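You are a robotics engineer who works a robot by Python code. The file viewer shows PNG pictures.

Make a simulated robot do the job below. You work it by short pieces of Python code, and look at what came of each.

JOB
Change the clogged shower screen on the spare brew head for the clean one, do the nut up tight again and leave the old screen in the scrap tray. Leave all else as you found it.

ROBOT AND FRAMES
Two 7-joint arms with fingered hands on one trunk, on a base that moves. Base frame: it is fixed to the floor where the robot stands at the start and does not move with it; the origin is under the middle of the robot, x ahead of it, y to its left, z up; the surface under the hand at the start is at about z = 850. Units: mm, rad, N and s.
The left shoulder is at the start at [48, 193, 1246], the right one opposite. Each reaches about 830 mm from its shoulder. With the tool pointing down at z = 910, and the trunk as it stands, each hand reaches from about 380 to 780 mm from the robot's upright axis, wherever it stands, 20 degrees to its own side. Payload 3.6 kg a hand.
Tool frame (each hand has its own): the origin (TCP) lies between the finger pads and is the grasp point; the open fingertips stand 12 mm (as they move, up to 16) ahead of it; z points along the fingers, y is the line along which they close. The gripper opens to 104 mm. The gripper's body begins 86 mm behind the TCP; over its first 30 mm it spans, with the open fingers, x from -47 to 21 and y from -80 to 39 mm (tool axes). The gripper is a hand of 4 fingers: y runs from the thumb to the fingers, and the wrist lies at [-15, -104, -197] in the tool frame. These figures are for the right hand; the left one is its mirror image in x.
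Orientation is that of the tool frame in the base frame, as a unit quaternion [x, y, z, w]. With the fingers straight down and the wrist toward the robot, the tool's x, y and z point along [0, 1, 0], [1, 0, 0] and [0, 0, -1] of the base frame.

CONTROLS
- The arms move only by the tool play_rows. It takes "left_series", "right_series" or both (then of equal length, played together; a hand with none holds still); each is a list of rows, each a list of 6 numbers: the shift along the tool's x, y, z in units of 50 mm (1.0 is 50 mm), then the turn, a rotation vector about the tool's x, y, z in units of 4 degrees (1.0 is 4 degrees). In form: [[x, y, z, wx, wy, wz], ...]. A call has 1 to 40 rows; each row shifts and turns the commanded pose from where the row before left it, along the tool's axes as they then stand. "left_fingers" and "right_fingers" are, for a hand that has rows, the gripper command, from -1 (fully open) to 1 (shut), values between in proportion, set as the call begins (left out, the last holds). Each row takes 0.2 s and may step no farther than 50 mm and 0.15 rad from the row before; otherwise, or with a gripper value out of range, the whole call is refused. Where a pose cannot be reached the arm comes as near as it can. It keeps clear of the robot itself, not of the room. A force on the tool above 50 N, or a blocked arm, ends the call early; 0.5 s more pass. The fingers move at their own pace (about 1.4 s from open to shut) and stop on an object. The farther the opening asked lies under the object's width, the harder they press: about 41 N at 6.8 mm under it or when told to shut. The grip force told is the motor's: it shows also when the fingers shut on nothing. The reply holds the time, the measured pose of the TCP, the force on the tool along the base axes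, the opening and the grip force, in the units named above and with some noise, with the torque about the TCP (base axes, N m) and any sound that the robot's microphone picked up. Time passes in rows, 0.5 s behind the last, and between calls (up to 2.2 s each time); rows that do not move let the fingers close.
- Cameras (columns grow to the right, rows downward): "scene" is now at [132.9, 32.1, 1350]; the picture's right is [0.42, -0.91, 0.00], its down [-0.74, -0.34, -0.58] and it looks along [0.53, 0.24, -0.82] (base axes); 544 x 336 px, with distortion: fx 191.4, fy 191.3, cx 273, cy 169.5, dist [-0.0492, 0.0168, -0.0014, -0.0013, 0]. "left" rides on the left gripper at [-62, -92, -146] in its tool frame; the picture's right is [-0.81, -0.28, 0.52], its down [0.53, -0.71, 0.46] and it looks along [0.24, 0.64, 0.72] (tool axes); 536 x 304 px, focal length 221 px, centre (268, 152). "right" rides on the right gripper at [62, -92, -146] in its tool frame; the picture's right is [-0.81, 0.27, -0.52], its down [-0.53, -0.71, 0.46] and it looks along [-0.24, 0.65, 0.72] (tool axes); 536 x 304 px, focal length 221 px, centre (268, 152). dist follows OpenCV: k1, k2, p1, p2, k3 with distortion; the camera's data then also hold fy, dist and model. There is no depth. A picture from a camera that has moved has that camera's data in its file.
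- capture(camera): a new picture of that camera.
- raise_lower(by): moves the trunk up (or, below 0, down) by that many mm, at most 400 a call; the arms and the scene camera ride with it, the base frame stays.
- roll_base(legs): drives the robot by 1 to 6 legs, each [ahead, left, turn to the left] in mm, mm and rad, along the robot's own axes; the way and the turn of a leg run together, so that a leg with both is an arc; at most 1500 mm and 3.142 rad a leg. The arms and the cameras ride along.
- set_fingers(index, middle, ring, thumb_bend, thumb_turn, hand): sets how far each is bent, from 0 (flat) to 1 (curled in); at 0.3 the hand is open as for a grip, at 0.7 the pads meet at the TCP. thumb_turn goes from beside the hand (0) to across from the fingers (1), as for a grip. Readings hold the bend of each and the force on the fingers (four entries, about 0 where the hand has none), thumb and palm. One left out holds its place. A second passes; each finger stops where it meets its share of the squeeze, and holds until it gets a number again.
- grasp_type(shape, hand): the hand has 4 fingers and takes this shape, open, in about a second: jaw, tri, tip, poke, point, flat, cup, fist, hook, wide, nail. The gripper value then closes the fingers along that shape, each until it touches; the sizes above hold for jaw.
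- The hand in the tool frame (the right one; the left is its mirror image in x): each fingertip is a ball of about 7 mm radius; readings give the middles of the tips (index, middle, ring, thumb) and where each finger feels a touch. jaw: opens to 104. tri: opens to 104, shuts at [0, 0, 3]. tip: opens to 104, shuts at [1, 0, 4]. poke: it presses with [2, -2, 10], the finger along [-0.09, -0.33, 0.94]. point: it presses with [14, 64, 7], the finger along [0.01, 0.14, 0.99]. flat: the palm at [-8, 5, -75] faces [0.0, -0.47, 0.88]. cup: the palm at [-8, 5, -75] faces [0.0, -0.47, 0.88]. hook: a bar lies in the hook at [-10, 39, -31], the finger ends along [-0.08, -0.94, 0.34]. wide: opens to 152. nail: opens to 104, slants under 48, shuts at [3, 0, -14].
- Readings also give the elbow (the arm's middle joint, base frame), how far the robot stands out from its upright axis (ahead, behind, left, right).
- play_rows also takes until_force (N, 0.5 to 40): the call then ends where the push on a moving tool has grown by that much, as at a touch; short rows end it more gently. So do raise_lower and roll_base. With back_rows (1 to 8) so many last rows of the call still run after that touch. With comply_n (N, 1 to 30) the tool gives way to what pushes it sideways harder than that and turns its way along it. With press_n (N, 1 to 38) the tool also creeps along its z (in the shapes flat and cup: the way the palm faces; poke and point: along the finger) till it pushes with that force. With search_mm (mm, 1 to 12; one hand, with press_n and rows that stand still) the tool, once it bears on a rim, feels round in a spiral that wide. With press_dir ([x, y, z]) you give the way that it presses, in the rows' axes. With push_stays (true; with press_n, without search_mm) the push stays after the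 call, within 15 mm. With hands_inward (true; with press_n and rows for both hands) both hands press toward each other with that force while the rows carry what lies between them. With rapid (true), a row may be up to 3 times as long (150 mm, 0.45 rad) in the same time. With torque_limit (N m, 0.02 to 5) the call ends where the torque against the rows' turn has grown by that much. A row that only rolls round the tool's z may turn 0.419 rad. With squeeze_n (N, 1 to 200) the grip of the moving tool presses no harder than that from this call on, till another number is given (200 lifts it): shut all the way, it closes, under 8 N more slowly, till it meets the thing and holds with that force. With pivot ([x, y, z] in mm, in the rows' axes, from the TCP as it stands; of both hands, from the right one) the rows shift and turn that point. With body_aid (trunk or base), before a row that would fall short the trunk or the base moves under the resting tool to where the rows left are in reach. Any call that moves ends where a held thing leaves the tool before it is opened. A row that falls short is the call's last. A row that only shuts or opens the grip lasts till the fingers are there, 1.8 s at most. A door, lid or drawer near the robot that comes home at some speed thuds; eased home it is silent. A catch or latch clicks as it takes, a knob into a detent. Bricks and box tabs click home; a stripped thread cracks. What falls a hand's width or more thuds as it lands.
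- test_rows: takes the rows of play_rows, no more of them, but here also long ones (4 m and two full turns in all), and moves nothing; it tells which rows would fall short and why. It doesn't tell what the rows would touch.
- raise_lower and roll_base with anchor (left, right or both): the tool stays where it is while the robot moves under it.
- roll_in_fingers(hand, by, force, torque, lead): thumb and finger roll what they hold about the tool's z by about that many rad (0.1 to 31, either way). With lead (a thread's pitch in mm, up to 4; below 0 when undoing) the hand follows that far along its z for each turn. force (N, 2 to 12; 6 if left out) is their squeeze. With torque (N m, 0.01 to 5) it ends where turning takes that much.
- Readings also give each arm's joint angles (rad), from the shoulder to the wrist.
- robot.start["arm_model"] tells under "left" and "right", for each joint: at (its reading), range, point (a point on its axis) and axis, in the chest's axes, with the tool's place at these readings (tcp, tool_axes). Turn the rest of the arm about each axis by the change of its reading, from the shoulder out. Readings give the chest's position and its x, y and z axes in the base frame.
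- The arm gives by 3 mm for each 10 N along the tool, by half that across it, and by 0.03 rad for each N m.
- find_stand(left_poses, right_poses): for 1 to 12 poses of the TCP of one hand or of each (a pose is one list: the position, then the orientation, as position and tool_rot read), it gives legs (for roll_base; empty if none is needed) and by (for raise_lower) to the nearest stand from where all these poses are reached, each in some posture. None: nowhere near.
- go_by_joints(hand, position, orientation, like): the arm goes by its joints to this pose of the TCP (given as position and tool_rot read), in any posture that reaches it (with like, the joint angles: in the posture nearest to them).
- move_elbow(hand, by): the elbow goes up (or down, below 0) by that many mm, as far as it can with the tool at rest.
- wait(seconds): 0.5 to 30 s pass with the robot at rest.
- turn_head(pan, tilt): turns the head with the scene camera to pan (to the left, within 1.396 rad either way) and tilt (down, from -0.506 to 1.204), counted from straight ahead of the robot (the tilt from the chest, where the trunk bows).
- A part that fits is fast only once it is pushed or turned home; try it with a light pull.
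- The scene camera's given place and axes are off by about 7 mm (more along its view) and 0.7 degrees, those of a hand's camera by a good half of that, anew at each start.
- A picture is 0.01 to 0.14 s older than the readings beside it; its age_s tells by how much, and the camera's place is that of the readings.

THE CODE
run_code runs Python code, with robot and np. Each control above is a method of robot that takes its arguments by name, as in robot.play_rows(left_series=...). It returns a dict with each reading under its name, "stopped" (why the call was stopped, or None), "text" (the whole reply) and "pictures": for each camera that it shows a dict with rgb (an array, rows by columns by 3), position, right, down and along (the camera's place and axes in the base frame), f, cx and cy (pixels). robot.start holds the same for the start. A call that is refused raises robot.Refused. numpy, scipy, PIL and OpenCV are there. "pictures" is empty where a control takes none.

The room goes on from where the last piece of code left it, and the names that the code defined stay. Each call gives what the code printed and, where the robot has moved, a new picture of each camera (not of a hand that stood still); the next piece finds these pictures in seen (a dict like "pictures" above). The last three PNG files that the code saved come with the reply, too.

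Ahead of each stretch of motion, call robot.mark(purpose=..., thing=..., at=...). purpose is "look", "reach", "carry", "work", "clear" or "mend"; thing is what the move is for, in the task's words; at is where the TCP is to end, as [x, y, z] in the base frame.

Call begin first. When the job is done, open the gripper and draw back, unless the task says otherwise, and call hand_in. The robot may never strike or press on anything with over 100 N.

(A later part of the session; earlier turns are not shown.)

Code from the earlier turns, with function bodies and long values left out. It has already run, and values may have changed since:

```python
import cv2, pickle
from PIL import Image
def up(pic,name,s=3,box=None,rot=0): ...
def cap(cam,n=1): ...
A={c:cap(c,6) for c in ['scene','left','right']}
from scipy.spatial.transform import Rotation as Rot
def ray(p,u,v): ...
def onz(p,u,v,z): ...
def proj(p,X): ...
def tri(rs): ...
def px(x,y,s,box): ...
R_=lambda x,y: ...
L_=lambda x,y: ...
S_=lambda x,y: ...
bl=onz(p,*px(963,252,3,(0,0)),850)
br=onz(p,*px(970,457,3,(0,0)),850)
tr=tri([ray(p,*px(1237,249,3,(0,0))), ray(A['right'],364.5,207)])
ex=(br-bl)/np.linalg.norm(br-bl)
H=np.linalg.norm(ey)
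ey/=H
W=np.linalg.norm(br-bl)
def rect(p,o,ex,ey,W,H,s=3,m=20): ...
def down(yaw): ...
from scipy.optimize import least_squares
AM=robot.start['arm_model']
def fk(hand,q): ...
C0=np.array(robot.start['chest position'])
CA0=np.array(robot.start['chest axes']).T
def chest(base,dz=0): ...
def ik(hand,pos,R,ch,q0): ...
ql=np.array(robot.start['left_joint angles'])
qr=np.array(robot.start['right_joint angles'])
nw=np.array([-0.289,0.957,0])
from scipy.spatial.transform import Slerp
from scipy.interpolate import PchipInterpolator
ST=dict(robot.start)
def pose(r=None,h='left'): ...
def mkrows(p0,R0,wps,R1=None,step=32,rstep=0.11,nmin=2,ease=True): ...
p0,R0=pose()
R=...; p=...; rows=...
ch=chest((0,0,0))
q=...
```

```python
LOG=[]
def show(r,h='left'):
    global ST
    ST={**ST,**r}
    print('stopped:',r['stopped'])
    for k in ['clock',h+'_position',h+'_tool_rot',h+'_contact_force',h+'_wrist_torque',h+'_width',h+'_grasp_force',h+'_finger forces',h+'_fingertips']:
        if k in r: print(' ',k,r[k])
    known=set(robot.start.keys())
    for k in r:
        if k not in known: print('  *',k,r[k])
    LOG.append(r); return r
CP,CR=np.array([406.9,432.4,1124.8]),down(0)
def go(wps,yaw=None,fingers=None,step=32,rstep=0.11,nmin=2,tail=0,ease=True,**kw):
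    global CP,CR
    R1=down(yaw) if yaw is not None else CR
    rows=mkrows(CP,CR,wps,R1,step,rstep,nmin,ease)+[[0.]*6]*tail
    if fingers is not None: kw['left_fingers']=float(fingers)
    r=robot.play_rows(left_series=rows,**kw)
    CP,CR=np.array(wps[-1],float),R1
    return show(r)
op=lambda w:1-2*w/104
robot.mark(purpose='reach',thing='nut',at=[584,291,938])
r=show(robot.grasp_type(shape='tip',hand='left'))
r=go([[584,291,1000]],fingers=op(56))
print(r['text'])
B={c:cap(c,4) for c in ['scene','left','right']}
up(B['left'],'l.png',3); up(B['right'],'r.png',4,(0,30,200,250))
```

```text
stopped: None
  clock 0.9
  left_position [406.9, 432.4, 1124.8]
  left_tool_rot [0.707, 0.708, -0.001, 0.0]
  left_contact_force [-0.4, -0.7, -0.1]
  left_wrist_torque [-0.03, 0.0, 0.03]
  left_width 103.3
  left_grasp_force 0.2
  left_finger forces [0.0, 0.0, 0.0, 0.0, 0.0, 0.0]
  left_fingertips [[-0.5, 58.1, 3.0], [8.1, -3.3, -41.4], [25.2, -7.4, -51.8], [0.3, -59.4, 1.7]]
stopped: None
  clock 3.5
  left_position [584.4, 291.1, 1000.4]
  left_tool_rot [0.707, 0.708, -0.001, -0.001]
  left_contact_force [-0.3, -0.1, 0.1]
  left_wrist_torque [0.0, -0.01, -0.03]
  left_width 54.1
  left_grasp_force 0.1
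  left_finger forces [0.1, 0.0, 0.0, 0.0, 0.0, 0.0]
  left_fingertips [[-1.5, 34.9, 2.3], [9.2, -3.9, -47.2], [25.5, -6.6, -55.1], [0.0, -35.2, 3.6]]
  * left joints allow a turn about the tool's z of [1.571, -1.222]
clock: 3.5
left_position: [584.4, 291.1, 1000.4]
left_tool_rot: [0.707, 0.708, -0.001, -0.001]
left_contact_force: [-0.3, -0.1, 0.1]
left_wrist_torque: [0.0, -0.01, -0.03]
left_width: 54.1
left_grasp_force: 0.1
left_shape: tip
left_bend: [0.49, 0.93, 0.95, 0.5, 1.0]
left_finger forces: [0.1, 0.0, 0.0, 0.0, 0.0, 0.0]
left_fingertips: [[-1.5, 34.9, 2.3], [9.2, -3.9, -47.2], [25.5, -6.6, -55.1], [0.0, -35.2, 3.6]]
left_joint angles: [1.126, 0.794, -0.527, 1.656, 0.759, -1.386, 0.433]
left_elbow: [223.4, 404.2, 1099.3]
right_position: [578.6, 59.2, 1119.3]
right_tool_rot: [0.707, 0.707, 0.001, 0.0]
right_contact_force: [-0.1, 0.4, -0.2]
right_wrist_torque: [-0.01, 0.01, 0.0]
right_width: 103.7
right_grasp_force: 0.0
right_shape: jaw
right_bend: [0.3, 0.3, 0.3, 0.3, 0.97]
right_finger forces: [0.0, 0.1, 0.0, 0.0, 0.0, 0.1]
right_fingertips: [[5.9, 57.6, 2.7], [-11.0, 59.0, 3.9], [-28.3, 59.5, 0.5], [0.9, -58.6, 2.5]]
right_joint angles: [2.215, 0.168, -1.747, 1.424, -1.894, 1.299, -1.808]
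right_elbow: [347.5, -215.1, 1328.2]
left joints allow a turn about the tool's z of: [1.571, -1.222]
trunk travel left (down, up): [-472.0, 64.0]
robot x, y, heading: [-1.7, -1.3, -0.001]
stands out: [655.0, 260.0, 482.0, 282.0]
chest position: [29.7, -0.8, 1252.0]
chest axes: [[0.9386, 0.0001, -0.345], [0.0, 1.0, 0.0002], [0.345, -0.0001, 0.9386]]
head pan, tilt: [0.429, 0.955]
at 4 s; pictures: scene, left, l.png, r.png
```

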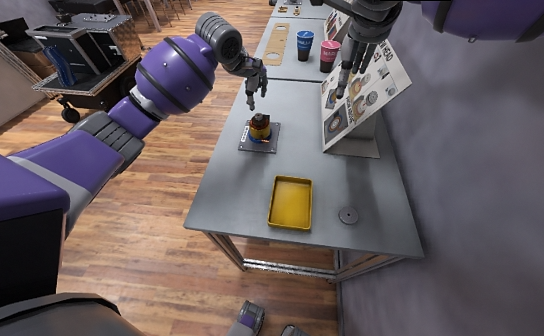

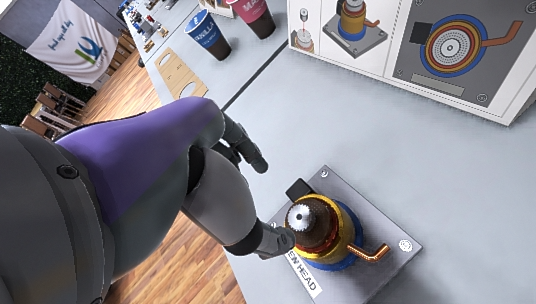

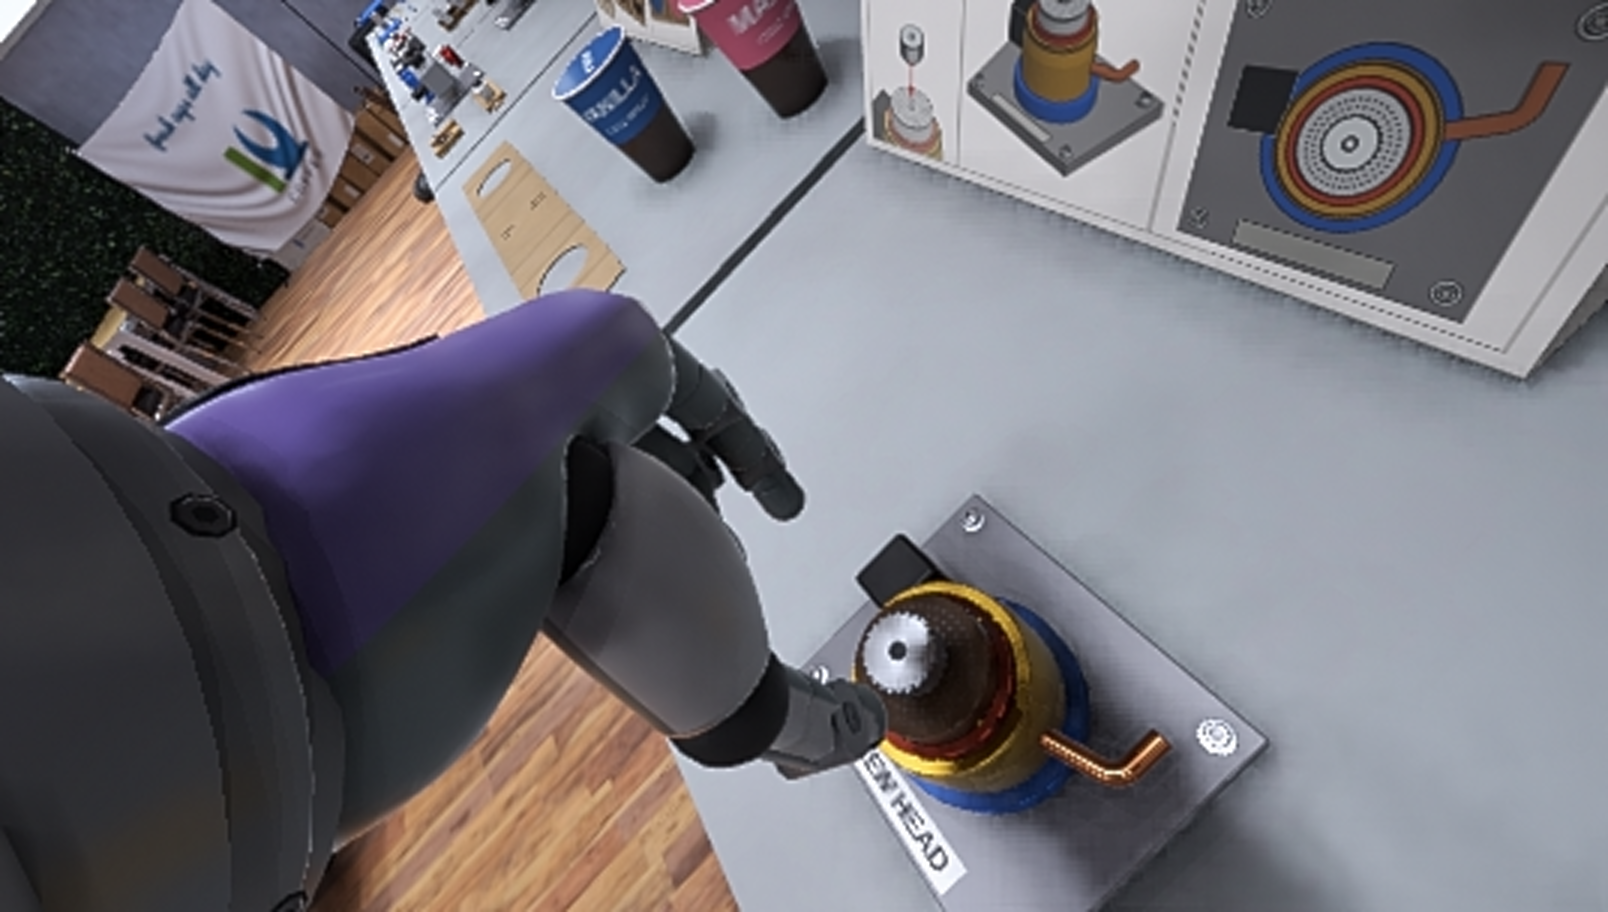

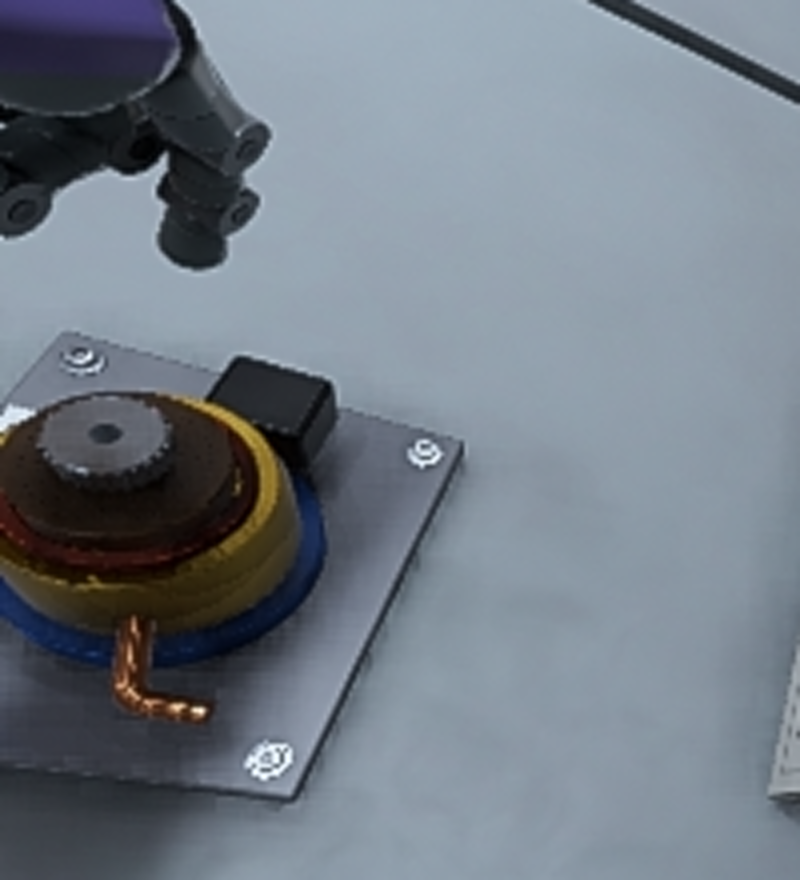

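```python
def grid(pic,name,box,s=8,marks=None,gamma=1.0):
    im=pic['rgb'][box[1]:box[3],box[0]:box[2]]
    im=(255*(im/255.)**gamma).astype(np.uint8)
    im=cv2.resize(im,None,fx=s,fy=s,interpolation=cv2.INTER_CUBIC)
    if marks is not None:
        for m in marks:
            m=np.atleast_2d(m); q=((m-np.array(box[:2])+.5)*s-.5)
            if len(q)>6:
                for a in q: cv2.circle(im,(int(round(a[0])),int(round(a[1]))),1,(0,255,0),-1)
            else:
                for a in q: cv2.drawMarker(im,(int(round(a[0])),int(round(a[1]))),(255,0,255),cv2.MARKER_CROSS,12,1)
    Image.fromarray(im).save(name)
def tips(r=None):
    r=r or ST; p,R=pose(r); return p+R.apply(np.array(r['left_fingertips']))
STB=dict(ST)
T=tips()[[0,3]]
grid(B['left'],'l.png',(235,145,430,290),7,[proj(B['left'],T)],0.7)
grid(B['right'],'r.png',(0,60,125,240),7,[proj(B['right'],T)],0.7)
grid(B['scene'],'s.png',(230,70,290,160),12,[proj(B['scene'],T)],0.7)
print(tri([ray(A['left'],*px(367,172,8,(315,85))),ray(B['left'],*px(898,651,3,(0,0)))]))
```

```text
(array([578.24, 290.26, 944.43]), array([0.31, 0.31]))
at 4 s; pictures: l.png, r.png, s.png
```

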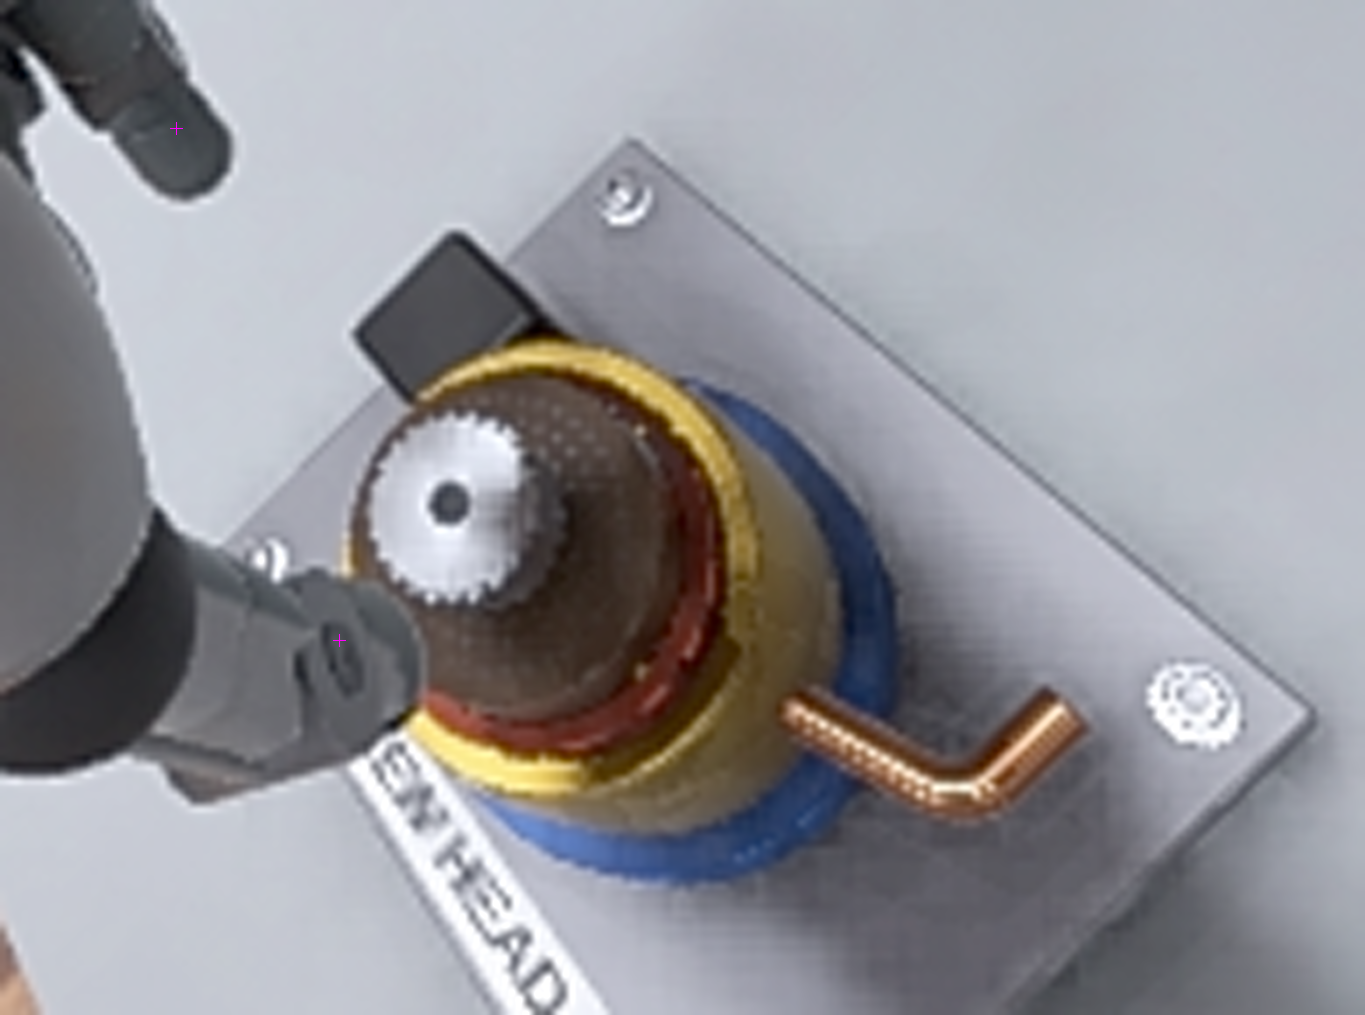

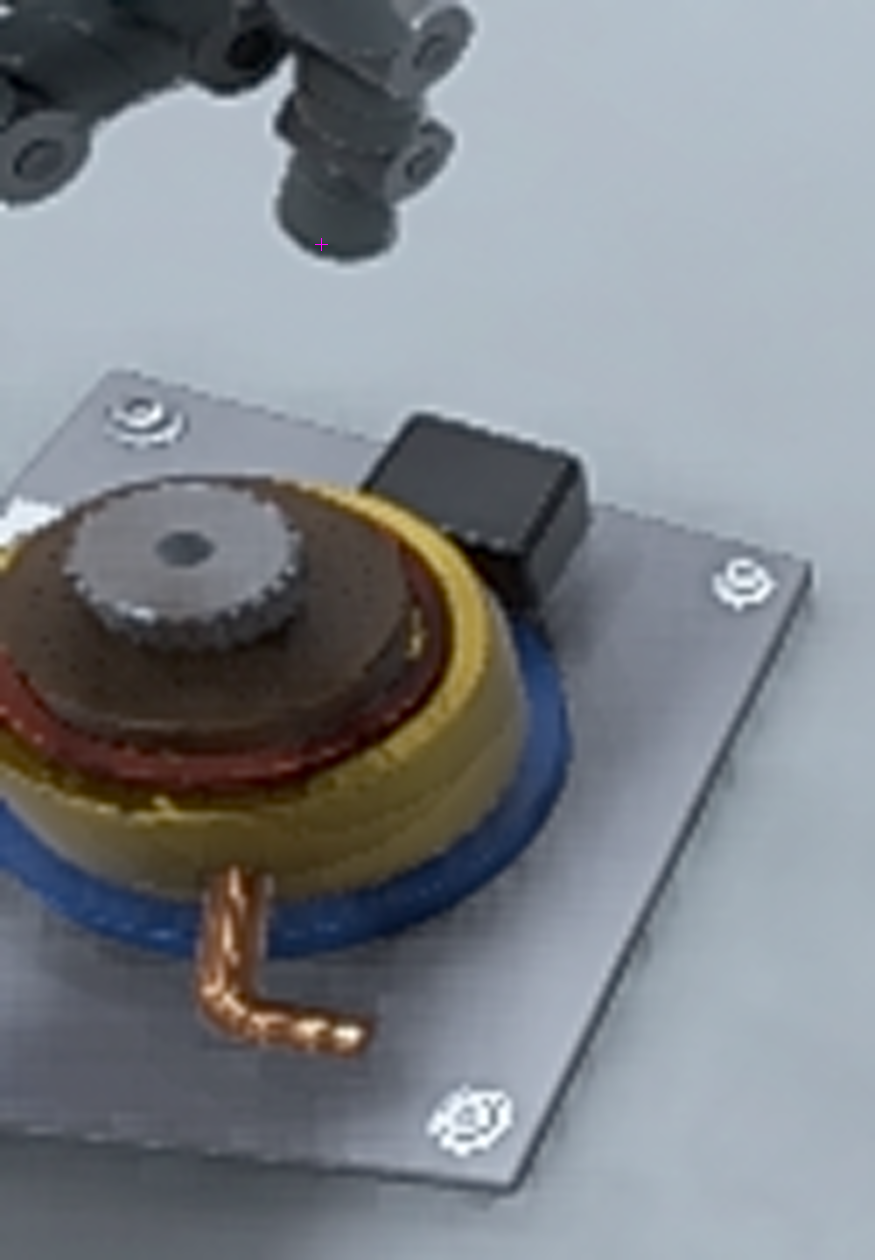

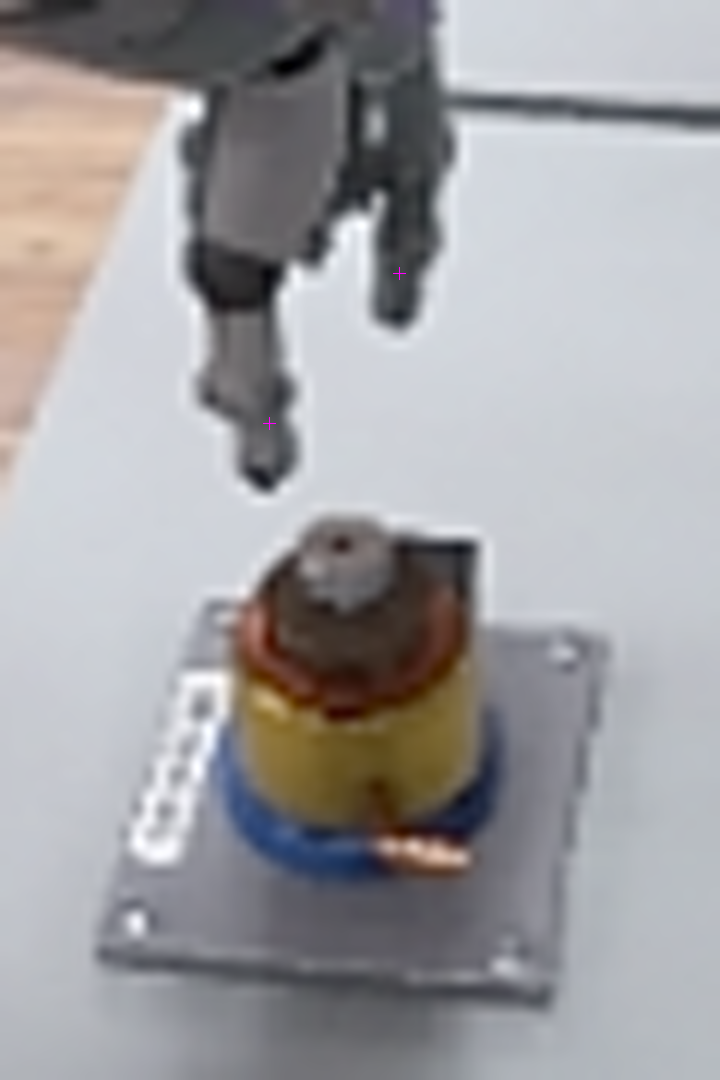

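```python
obs=[]  # (cam, pic, name, uv, sigma)
def ob(cam,pic,s,box,sig=0.4,**pts):
    for n,xy in pts.items(): obs.append((cam,pic,n,np.array(px(xy[0],xy[1],s,box)),sig))
ob('left',A['left'],8,(315,85),nut=(367,172),sFL=(117,415),sFR=(392,113),sNR=(843,335),sNL=(500,680),cFR=(395,95),cNR=(928,330),cFL=(73,423))
ob('left',A['left'],3,(0,0),0.7,bR=(1445,177),bL=(980,85))
ob('right',A['right'],8,(0,100),nut=(215,307),sFL=(165,158),sFR=(852,342),sNR=(540,960),cFL=(135,100),cFR=(926,323),cNR=(592,1030))
ob('right',A['right'],1,(0,0),0.9,bR=(192.5,228.5),bL=(224,72))
ob('scene',A['scene'],7,(230,100),nut=(200,107),sFR=(330,170),sNR=(298,350),sNL=(78,327),bR=(652,368))
ob('scene',A['scene'],3,(0,0),0.9,bL=(963,252))
ob('left',B['left'],7,(235,145),nut=(450,503),sFR=(625,197),sNR=(1195,703),sFL=(265,557),cFR=(630,138),cNR=(1314,712))
ob('left',B['left'],3,(0,0),0.7,bR=(1525,378),bL=(866,143))
ob('left',B['left'],7,(235,145),0.7,iB=(184,150))
ob('left',B['left'],7,(235,145),1.2,tB=(357,660))
ob('right',B['right'],7,(0,60),0.7,iB=(338,213))
ob('scene',B['scene'],12,(230,70),0.5,iB=(397,298),tB=(266,455))
known={'iB':(T[0],0.7),'tB':(T[1],0.7)}
def corr(p,e):
    q=dict(p); M=np.array([p['right'],p['down'],p['along']]).T
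    U,_,Vt=np.linalg.svd(M); M=U@Vt
    q['position']=np.array(p['position'])+M@e[:3]
    M2=M@Rot.from_rotvec(e[3:]/1000).as_matrix()
    q['right'],q['down'],q['along']=M2.T
    return q
cams=['left','right','scene']
def ba():
    names=sorted({o[2] for o in obs})
    X0=[]
    for n in names:
        rs=[ray(o[1],*o[3]) for o in obs if o[2]==n]
        X0.append(known[n][0] if n in known else tri(rs)[0])
    x0=np.r_[np.zeros(18),np.ravel(X0)]
    def f(x):
        E={c:x[6*i:6*i+6] for i,c in enumerate(cams)}; X=dict(zip(names,x[18:].reshape(-1,3)))
        res=[(proj(corr(p,E[c]),X[n])[0]-uv)/s for c,p,n,uv,s in obs]
        res+=[E['left']/[2.5,2.5,3,5,5,5],E['right']/[2.5,2.5,3,5,5,5],E['scene']/[4,4,7,9,9,9]]
        res+=[(X[n]-v)/s for n,(v,s) in known.items()]
        return np.concatenate(res)
    s=least_squares(f,x0,loss='soft_l1'); x=s.x
    sd=np.sqrt(np.diag(np.linalg.inv(s.jac.T@s.jac)))
    E={c:x[6*i:6*i+6] for i,c in enumerate(cams)}; X=dict(zip(names,x[18:].reshape(-1,3)))
    for c in cams: print(c,E[c])
    for i,n in enumerate(names): print(n,X[n],sd[18+3*i:21+3*i])
    print('rms',np.sqrt(np.mean(s.fun**2)),[(o[0],o[2],s.fun[2*i:2*i+2].round(1)) for i,o in enumerate(obs) if np.abs(s.fun[2*i:2*i+2]).max()>1.8])
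    return E,X
E,X=ba()
```

```text
left [-0.26 -2.57 -1.31  0.15 -5.87  0.03]
right [ -1.49   0.7   -2.4  -16.19   1.02  -1.03]
scene [ 0.5  -5.17  8.8   7.74 -2.77  5.79]
bL [1001.82  184.33  853.24] [11.17  2.04  7.51]
bR [597.59  60.08 852.93] [1.74 1.81 3.92]
cFL [632.92 373.25 858.83] [1.6  1.68 2.71]
cFR [669.92 250.4  858.79] [1.82 1.25 3.09]
cNR [527.75 206.26 857.32] [1.21 1.18 2.7 ]
iB [619.35 289.82 998.03] [0.63 0.63 0.65]
nut [580.69 290.31 946.34] [1.15 1.16 1.91]
sFL [626.14 361.43 859.63] [1.55 1.59 2.66]
sFR [656.67 256.8  862.7 ] [1.99 1.35 3.66]
sNL [502.96 324.07 859.9 ] [1.93 1.49 3.28]
sNR [534.33 219.74 860.24] [1.2  1.18 2.84]
tB [549.09 290.84 996.74] [0.63 0.65 0.69]
rms 0.7518963346644442 [('left', 'sFR', array([1.4, 3.7])), ('left', 'sFL', array([-0.5,  2.2]))]
at 4 s; pictures: none, as the robot has not moved
```

```python
def circ(c,r,z,n=60):
    a=np.linspace(0,2*np.pi,n,endpoint=False); return np.c_[c[0]+r*np.cos(a),c[1]+r*np.sin(a),np.full(n,z)]
def fitc(views,c,r0,z0,free=False):
    def f(x):
        cc=x[2:4] if free else c
        return np.array([np.linalg.norm(onz(p,*uv,x[1])[:2]-cc[:2])-x[0] for p,pts in views for uv in pts])
    s=least_squares(f,[r0,z0]+(list(c[:2]) if free else [])); return s.x,s.fun
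AR=corr(A['right'],E['right']); AL=corr(A['left'],E['left']); BL=corr(B['left'],E['left']); BR=corr(B['right'],E['right'])
ar=lambda *P:(AR,[px(x,y,8,(0,100)) for x,y in P]); al=lambda *P:(AL,[px(x,y,8,(315,85)) for x,y in P]); bl_=lambda *P:(BL,[px(x,y,7,(235,145)) for x,y in P])
c=X['nut']
print('nut',fitc([ar((80,310),(215,232),(345,305),(215,390)),bl_((460,413),(455,603),(372,510),(530,500))],c,13,946))
print('screen',fitc([ar((215,505),(465,360),(240,223),(400,455),(60,465)),bl_((520,375),(668,540),(520,712),(355,540),(630,665))],c,23,930))
print('screen free',fitc([ar((215,505),(465,360),(240,223),(400,455),(60,465)),bl_((520,375),(668,540),(520,712),(355,540),(630,665))],c,23,930,True))
print('gasket',fitc([ar((230,572),(515,390),(440,510),(60,530)),bl_((718,560),(560,752),(670,690))],c,27,925))
print('brass',fitc([ar((230,615),(560,400),(480,545),(60,580)),bl_((755,560),(560,795),(560,340))],c,32,920))
C=[circ(c,12.7,946),circ(c,22.5,930)]
grid(AR,'r.png',(0,115,85,190),14,[proj(AR,k) for k in C],0.7)
grid(BL,'l.png',(275,185,355,270),12,[proj(BL,k) for k in C],0.6)
grid(AL,'s.png',(338,92,398,142),18,[proj(AL,k) for k in C],0.6)
```

```text
nut (array([ 12.9 , 945.56]), array([ 0.14, -0.36,  0.15,  0.48,  0.31,  0.54, -0.02, -1.24]))
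screen (array([ 24.53, 928.46]), array([-1.18, -0.74,  0.05, -1.09, -0.74, -0.33,  0.92,  0.68,  0.15,  2.28]))
screen free (array([ 24.22, 932.44, 578.93, 289.05]), array([-1.25,  0.25,  0.05, -0.38, -1.43, -0.34,  0.6 ,  0.4 ,  0.19,  1.9 ]))
gasket (array([ 28.7 , 916.24]), array([ 0.1 , -0.47, -0.42, -0.01,  0.18,  0.38,  0.24]))
brass (array([ 34.25, 913.61]), array([ 0.36, -0.74,  0.9 , -0.37, -0.78,  0.13,  0.51]))
at 4 s; pictures: r.png, l.png, s.png
```

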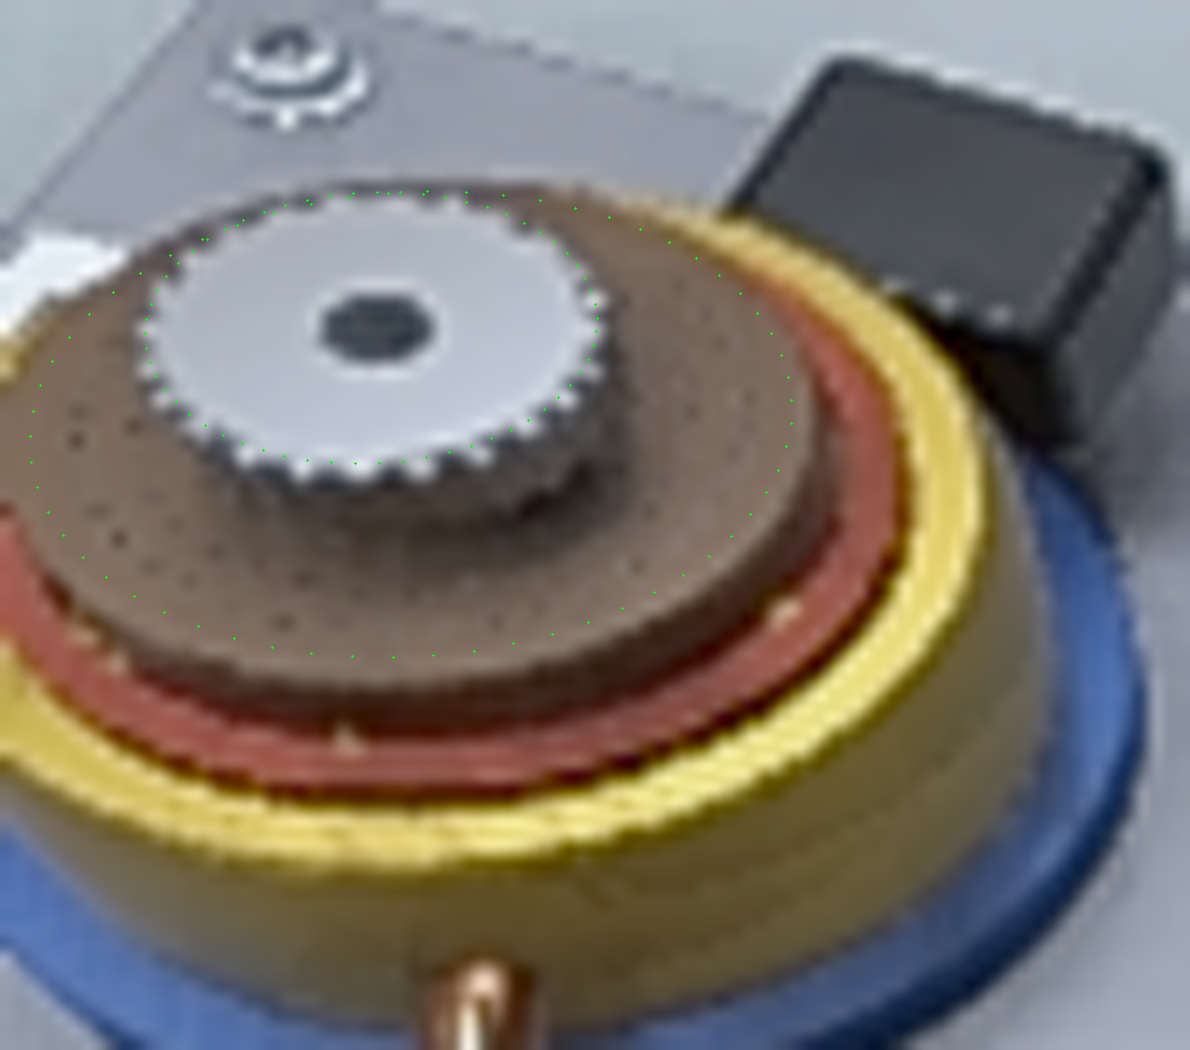

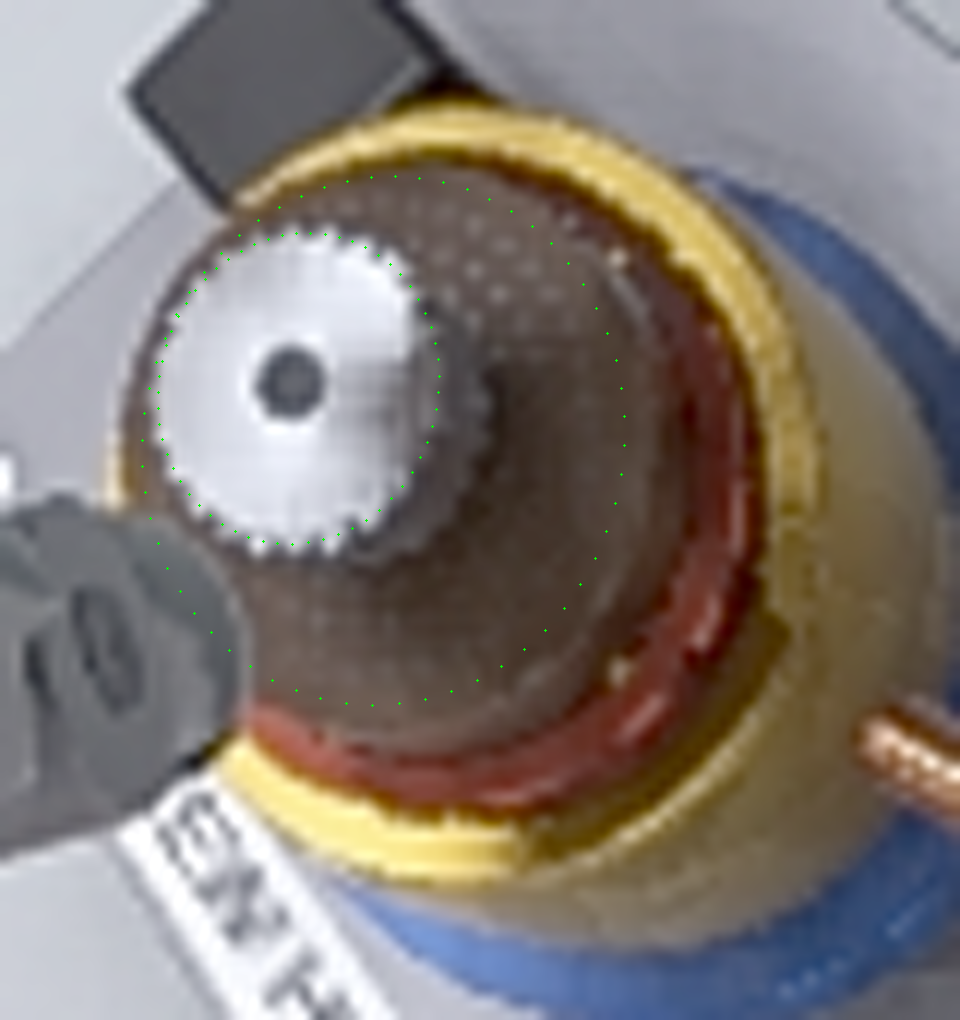

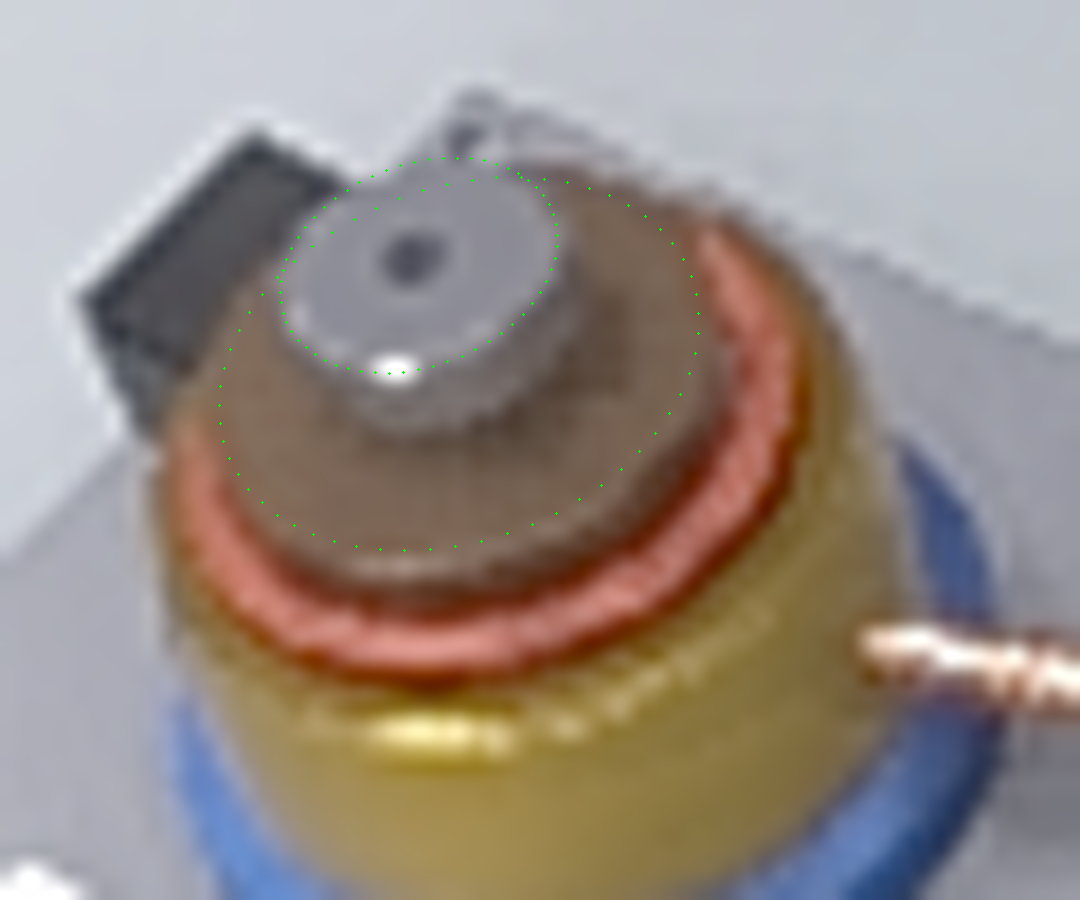

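```python
robot.mark(purpose='reach',thing='nut',at=[580.5,290.8,945])
r=go([[581,290.8,965],[580.3,290.8,944.6]],fingers=op(40),step=18)
STC=dict(ST)
Cc={c:cap(c,4) for c in ['scene','left','right']}
T=tips()[[0,3]]; print(T)
CL=corr(Cc['left'],E['left']); CRr=corr(Cc['right'],E['right']); CS=corr(Cc['scene'],E['scene'])
C=[circ(c,12.9,946),circ(c,24.5,929)]
grid(CL,'l.png',(230,150,330,250),10,[proj(CL,T)]+[proj(CL,k) for k in C],0.7)
grid(CRr,'r.png',(0,90,100,190),10,[proj(CRr,T)]+[proj(CRr,k) for k in C],0.7)
grid(CS,'s.png',(235,90,285,150),14,[proj(CS,T)],0.7)
```

```text
stopped: None
  clock 5.0
  left_position [580.2, 291.3, 942.7]
  left_tool_rot [0.707, 0.708, -0.001, 0.0]
  left_contact_force [-0.6, -0.4, -0.7]
  left_wrist_torque [-0.02, 0.02, -0.01]
  left_width 38.7
  left_grasp_force 0.0
  left_finger forces [0.1, 0.1, 0.1, 0.0, 0.1, 0.0]
  left_fingertips [[-0.2, 24.9, 3.7], [9.2, -3.9, -47.2], [25.5, -6.6, -55.1], [-0.9, -26.5, 3.3]]
  * left joints allow a turn about the tool's z of [1.571, -2.269]
[[605.1  291.13 938.97]
 [553.7  290.36 939.44]]
at 5 s; pictures: scene, left, l.png, r.png, s.png
```

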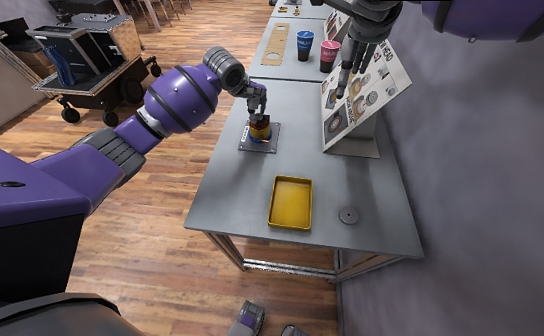

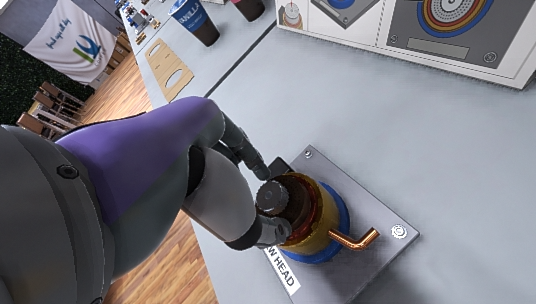

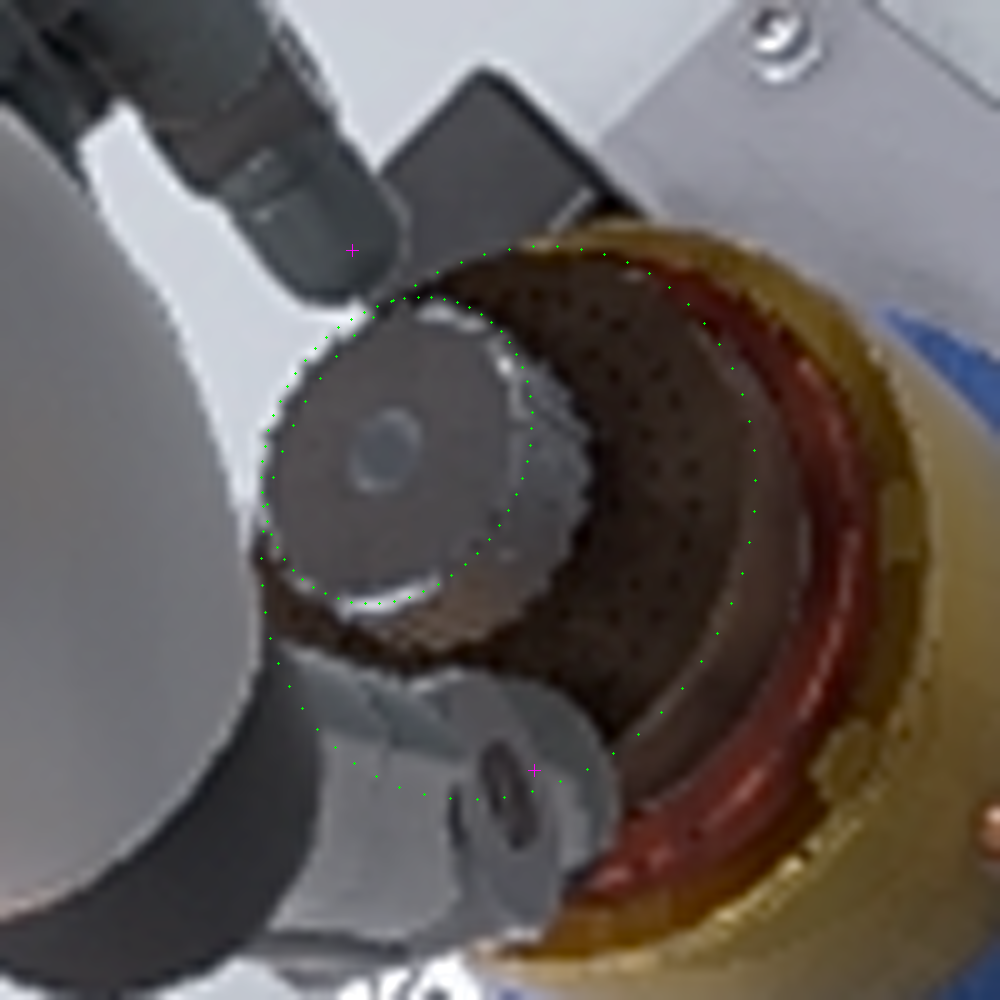

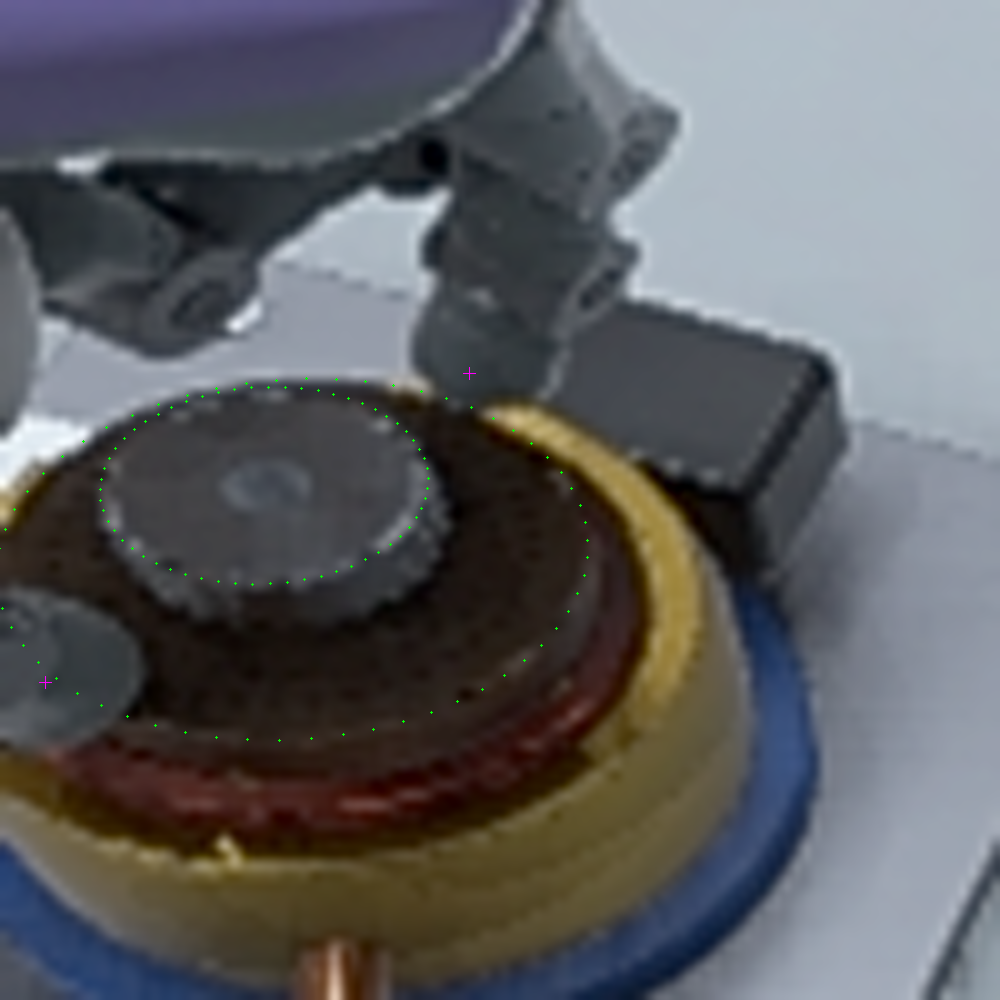

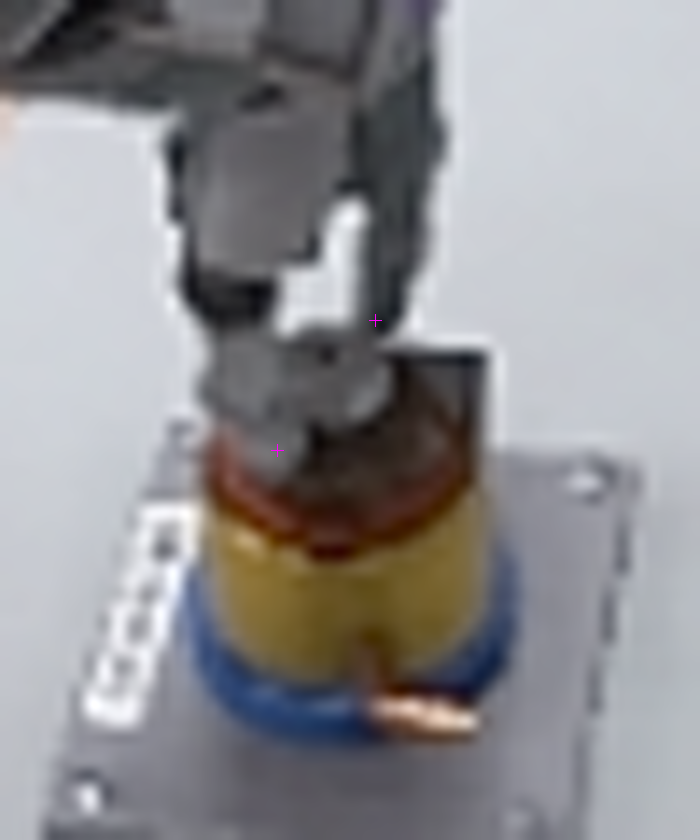

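```python
r=robot.capture(camera='left'); print(r['text']); print(r['pictures']['left']['position'],Cc['left']['position'])
```

```text
taken
[ 487.7  228.9 1089.9] [ 487.7  228.9 1089.9]
at 5 s; pictures: none, as the robot has not moved
```

```python
def camM(p):
    M=np.array([p['right'],p['down'],p['along']]).T; U,_,Vt=np.linalg.svd(M); return U@Vt
p_,R_0=pose(robot.start); pl=robot.start['pictures']['left']
MNT_t=R_0.inv().apply(pl['position']-p_); MNT_R=R_0.as_matrix().T@camM(pl); print(MNT_t)
def tcp_of(p):
    R=Rot.from_matrix(camM(p)@MNT_R.T); return np.array(p['position'])-R.apply(MNT_t),R
for p in (A['left'],B['left'],Cc['left']):
    t,R=tcp_of(p); print(t,(down(0).inv()*R).as_rotvec()*1000)
t,R=tcp_of(Cc['left']); T=(t+R.apply(np.array(STC['left_fingertips'])))[[0,3]]
known['iC']=(T[0],0.7); known['tC']=(T[1],0.7)
ob('left',Cc['left'],10,(230,150),0.3,nut=(386,452),sFR=(778,38))
ob('left',Cc['left'],10,(230,150),0.6,iC=(338,234))
ob('left',Cc['left'],10,(230,150),1.2,tC=(525,778))
ob('left',Cc['left'],1,(0,0),0.6,sNR=(399,232),cNR=(421.5,234),cFR=(310.5,144.5))
ob('right',Cc['right'],10,(0,90),0.6,iC=(488,347),tC=(55,668),nut=(266,488))
E,X=ba()
```

```text
[ -62.98  -90.7  -146.28]
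[ 406.9  432.4 1124.8] [ 1.41 -1.41 -1.41]
[ 582.21  290.67 1001.33] [ 2.89  1.12 -2.49]
[578.08 292.05 943.5 ] [ 1.38  0.09 -1.77]
left [-0.03 -2.67 -3.47 -4.35 -5.4   1.25]
right [ -0.48   0.88  -5.04 -19.23  -0.39  -2.81]
scene [ 0.72 -4.81  4.51  4.72 -4.85  7.44]
bL [1002.94  184.34  850.18] [11.76  2.08  7.74]
bR [595.62  59.17 851.96] [1.74 1.68 3.69]
cFL [630.38 373.73 858.52] [1.62 1.59 2.58]
cFR [668.08 250.52 857.31] [1.81 1.08 2.76]
cNR [524.95 206.02 856.98] [1.23 1.03 2.51]
iB [618.27 290.24 997.93] [1.04 0.67 0.65]
iC [605.5  291.69 939.93] [1.15 0.58 0.68]
nut [578.28 290.42 947.15] [1.15 0.94 1.62]
sFL [623.58 361.85 859.52] [1.53 1.46 2.57]
sFR [655.27 257.68 860.63] [1.76 1.08 2.78]
sNL [499.92 324.22 860.47] [1.93 1.3  3.23]
sNR [531.61 219.67 859.88] [1.23 1.01 2.66]
tB [548.3  291.02 996.6 ] [1.06 0.62 0.75]
tC [552.24 290.93 940.18] [0.88 0.59 0.67]
rms 1.0481588327075193 [('left', 'sFR', array([0.3, 4.4])), ('left', 'sFL', array([-0.2,  2.7])), ('left', 'sNR', array([-0.3, -1.9])), ('left', 'cNR', array([-3.5, -3.7]))]
at 5 s; pictures: none, as the robot has not moved
```

```python
for r in LOG[1:]:
    print(r['left_position'],{k:(v['position'],v['age_s']) for k,v in r['pictures'].items()})
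    if 'left' in r['pictures']: print(tcp_of(r['pictures']['left'])[0])
print(seen['left']['position'] if 'left' in seen else None)
r=show(robot.wait(seconds=0.5)); print(r['left_joint angles'],r['chest position'],r['robot x, y, heading'])
p=cap('left'); print(p['position'],tcp_of(p)[0])
```

```text
[584.4, 291.1, 1000.4] {}
[580.2, 291.3, 942.7] {}
[ 487.7  228.9 1089.9]
stopped: None
  clock 5.5
  left_position [580.1, 291.3, 942.7]
  left_tool_rot [0.707, 0.708, -0.001, 0.0]
  left_contact_force [0.3, -0.6, 0.5]
  left_wrist_torque [0.03, -0.01, -0.02]
  left_width 38.7
  left_grasp_force 0.1
  left_finger forces [0.1, 0.0, 0.1, 0.0, 0.1, 0.1]
  left_fingertips [[-0.2, 24.9, 3.7], [9.2, -3.9, -47.2], [25.5, -6.6, -55.1], [-0.9, -26.5, 3.3]]
  * left_mean force [-0.4, 0.04, 0.21]
  * right_mean force [-0.26, -0.02, 0.34]
[1.012, 0.784, -0.539, 1.625, 0.702, -1.255, 0.436] [29.4, -0.6, 1252.0] [-1.7, -1.3, -0.001]
[ 487.6  228.9 1089.9] [577.99 292.03 943.49]
at 5 s; pictures: scene
```

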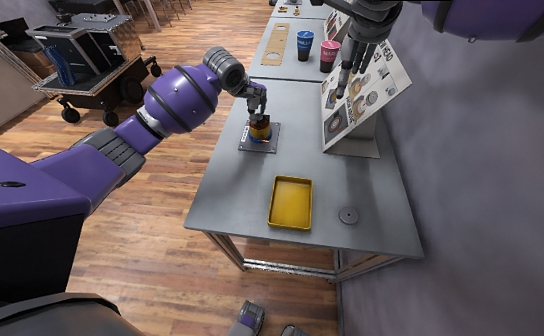

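```python
robot.mark(purpose='reach',thing='nut',at=[580,290.6,944.5])
r=go([CP+[-0.2,-0.6,1.8]],fingers=1,nmin=2,tail=4,squeeze_n=6)
print(r['text'])
```

```text
stopped: None
  clock 7.9
  left_position [580.4, 291.2, 944.8]
  left_tool_rot [0.707, 0.708, -0.001, 0.0]
  left_contact_force [0.1, 1.0, -1.8]
  left_wrist_torque [0.01, 0.03, 0.0]
  left_width 18.7
  left_grasp_force 6.3
  left_finger forces [5.1, 0.0, 0.1, 0.1, 5.4, 0.0]
  left_fingertips [[0.3, 15.2, 3.9], [9.3, -2.8, -56.2], [25.3, -5.7, -64.0], [0.0, -19.3, 3.4]]
  * left_mean force [0.03, 0.98, -1.63]
  * left_touch [[0.2, 11.1, 4.4], None, None, [0.2, -13.3, 3.1]]
  * right_mean force [-0.09, 0.15, -0.08]
  * left joints allow a turn about the tool's z of [1.571, -1.396]
clock: 7.9
left_position: [580.4, 291.2, 944.8]
left_tool_rot: [0.707, 0.708, -0.001, 0.0]
left_contact_force: [0.1, 1.0, -1.8]
left_mean force: [0.03, 0.98, -1.63]
left_wrist_torque: [0.01, 0.03, 0.0]
left_width: 18.7
left_grasp_force: 6.3
left_shape: tip
left_bend: [0.63, 0.99, 1.0, 0.62, 1.0]
left_finger forces: [5.1, 0.0, 0.1, 0.1, 5.4, 0.0]
left_fingertips: [[0.3, 15.2, 3.9], [9.3, -2.8, -56.2], [25.3, -5.7, -64.0], [0.0, -19.3, 3.4]]
left_touch: [[0.2, 11.1, 4.4], -, -, [0.2, -13.3, 3.1]]
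left_joint angles: [1.014, 0.784, -0.539, 1.63, 0.7, -1.26, 0.438]
left_elbow: [211.1, 403.6, 1079.0]
right_position: [578.4, 59.6, 1119.4]
right_tool_rot: [0.707, 0.707, 0.001, 0.0]
right_contact_force: [0.5, 0.2, -0.8]
right_mean force: [-0.09, 0.15, -0.08]
right_wrist_torque: [-0.01, -0.02, 0.01]
right_width: 103.7
right_grasp_force: 0.0
right_shape: jaw
right_bend: [0.3, 0.3, 0.3, 0.3, 0.97]
right_finger forces: [0.1, 0.1, 0.0, 0.1, 0.0, 0.1]
right_fingertips: [[5.9, 57.6, 2.7], [-11.0, 59.0, 3.9], [-28.3, 59.5, 0.5], [0.9, -58.6, 2.5]]
right_joint angles: [2.215, 0.168, -1.747, 1.424, -1.894, 1.299, -1.808]
right_elbow: [348.4, -218.1, 1330.2]
left joints allow a turn about the tool's z of: [1.571, -1.396]
trunk travel left (down, up): [-472.0, 64.0]
robot x, y, heading: [-1.7, -1.3, -0.001]
stands out: [655.0, 260.0, 480.0, 282.0]
chest position: [29.5, -0.3, 1252.0]
chest axes: [[0.9387, 0.0, -0.3449], [0.0, 1.0, -0.0002], [0.3449, 0.0002, 0.9387]]
head pan, tilt: [0.429, 0.955]
at 8 s; pictures: scene, left
```

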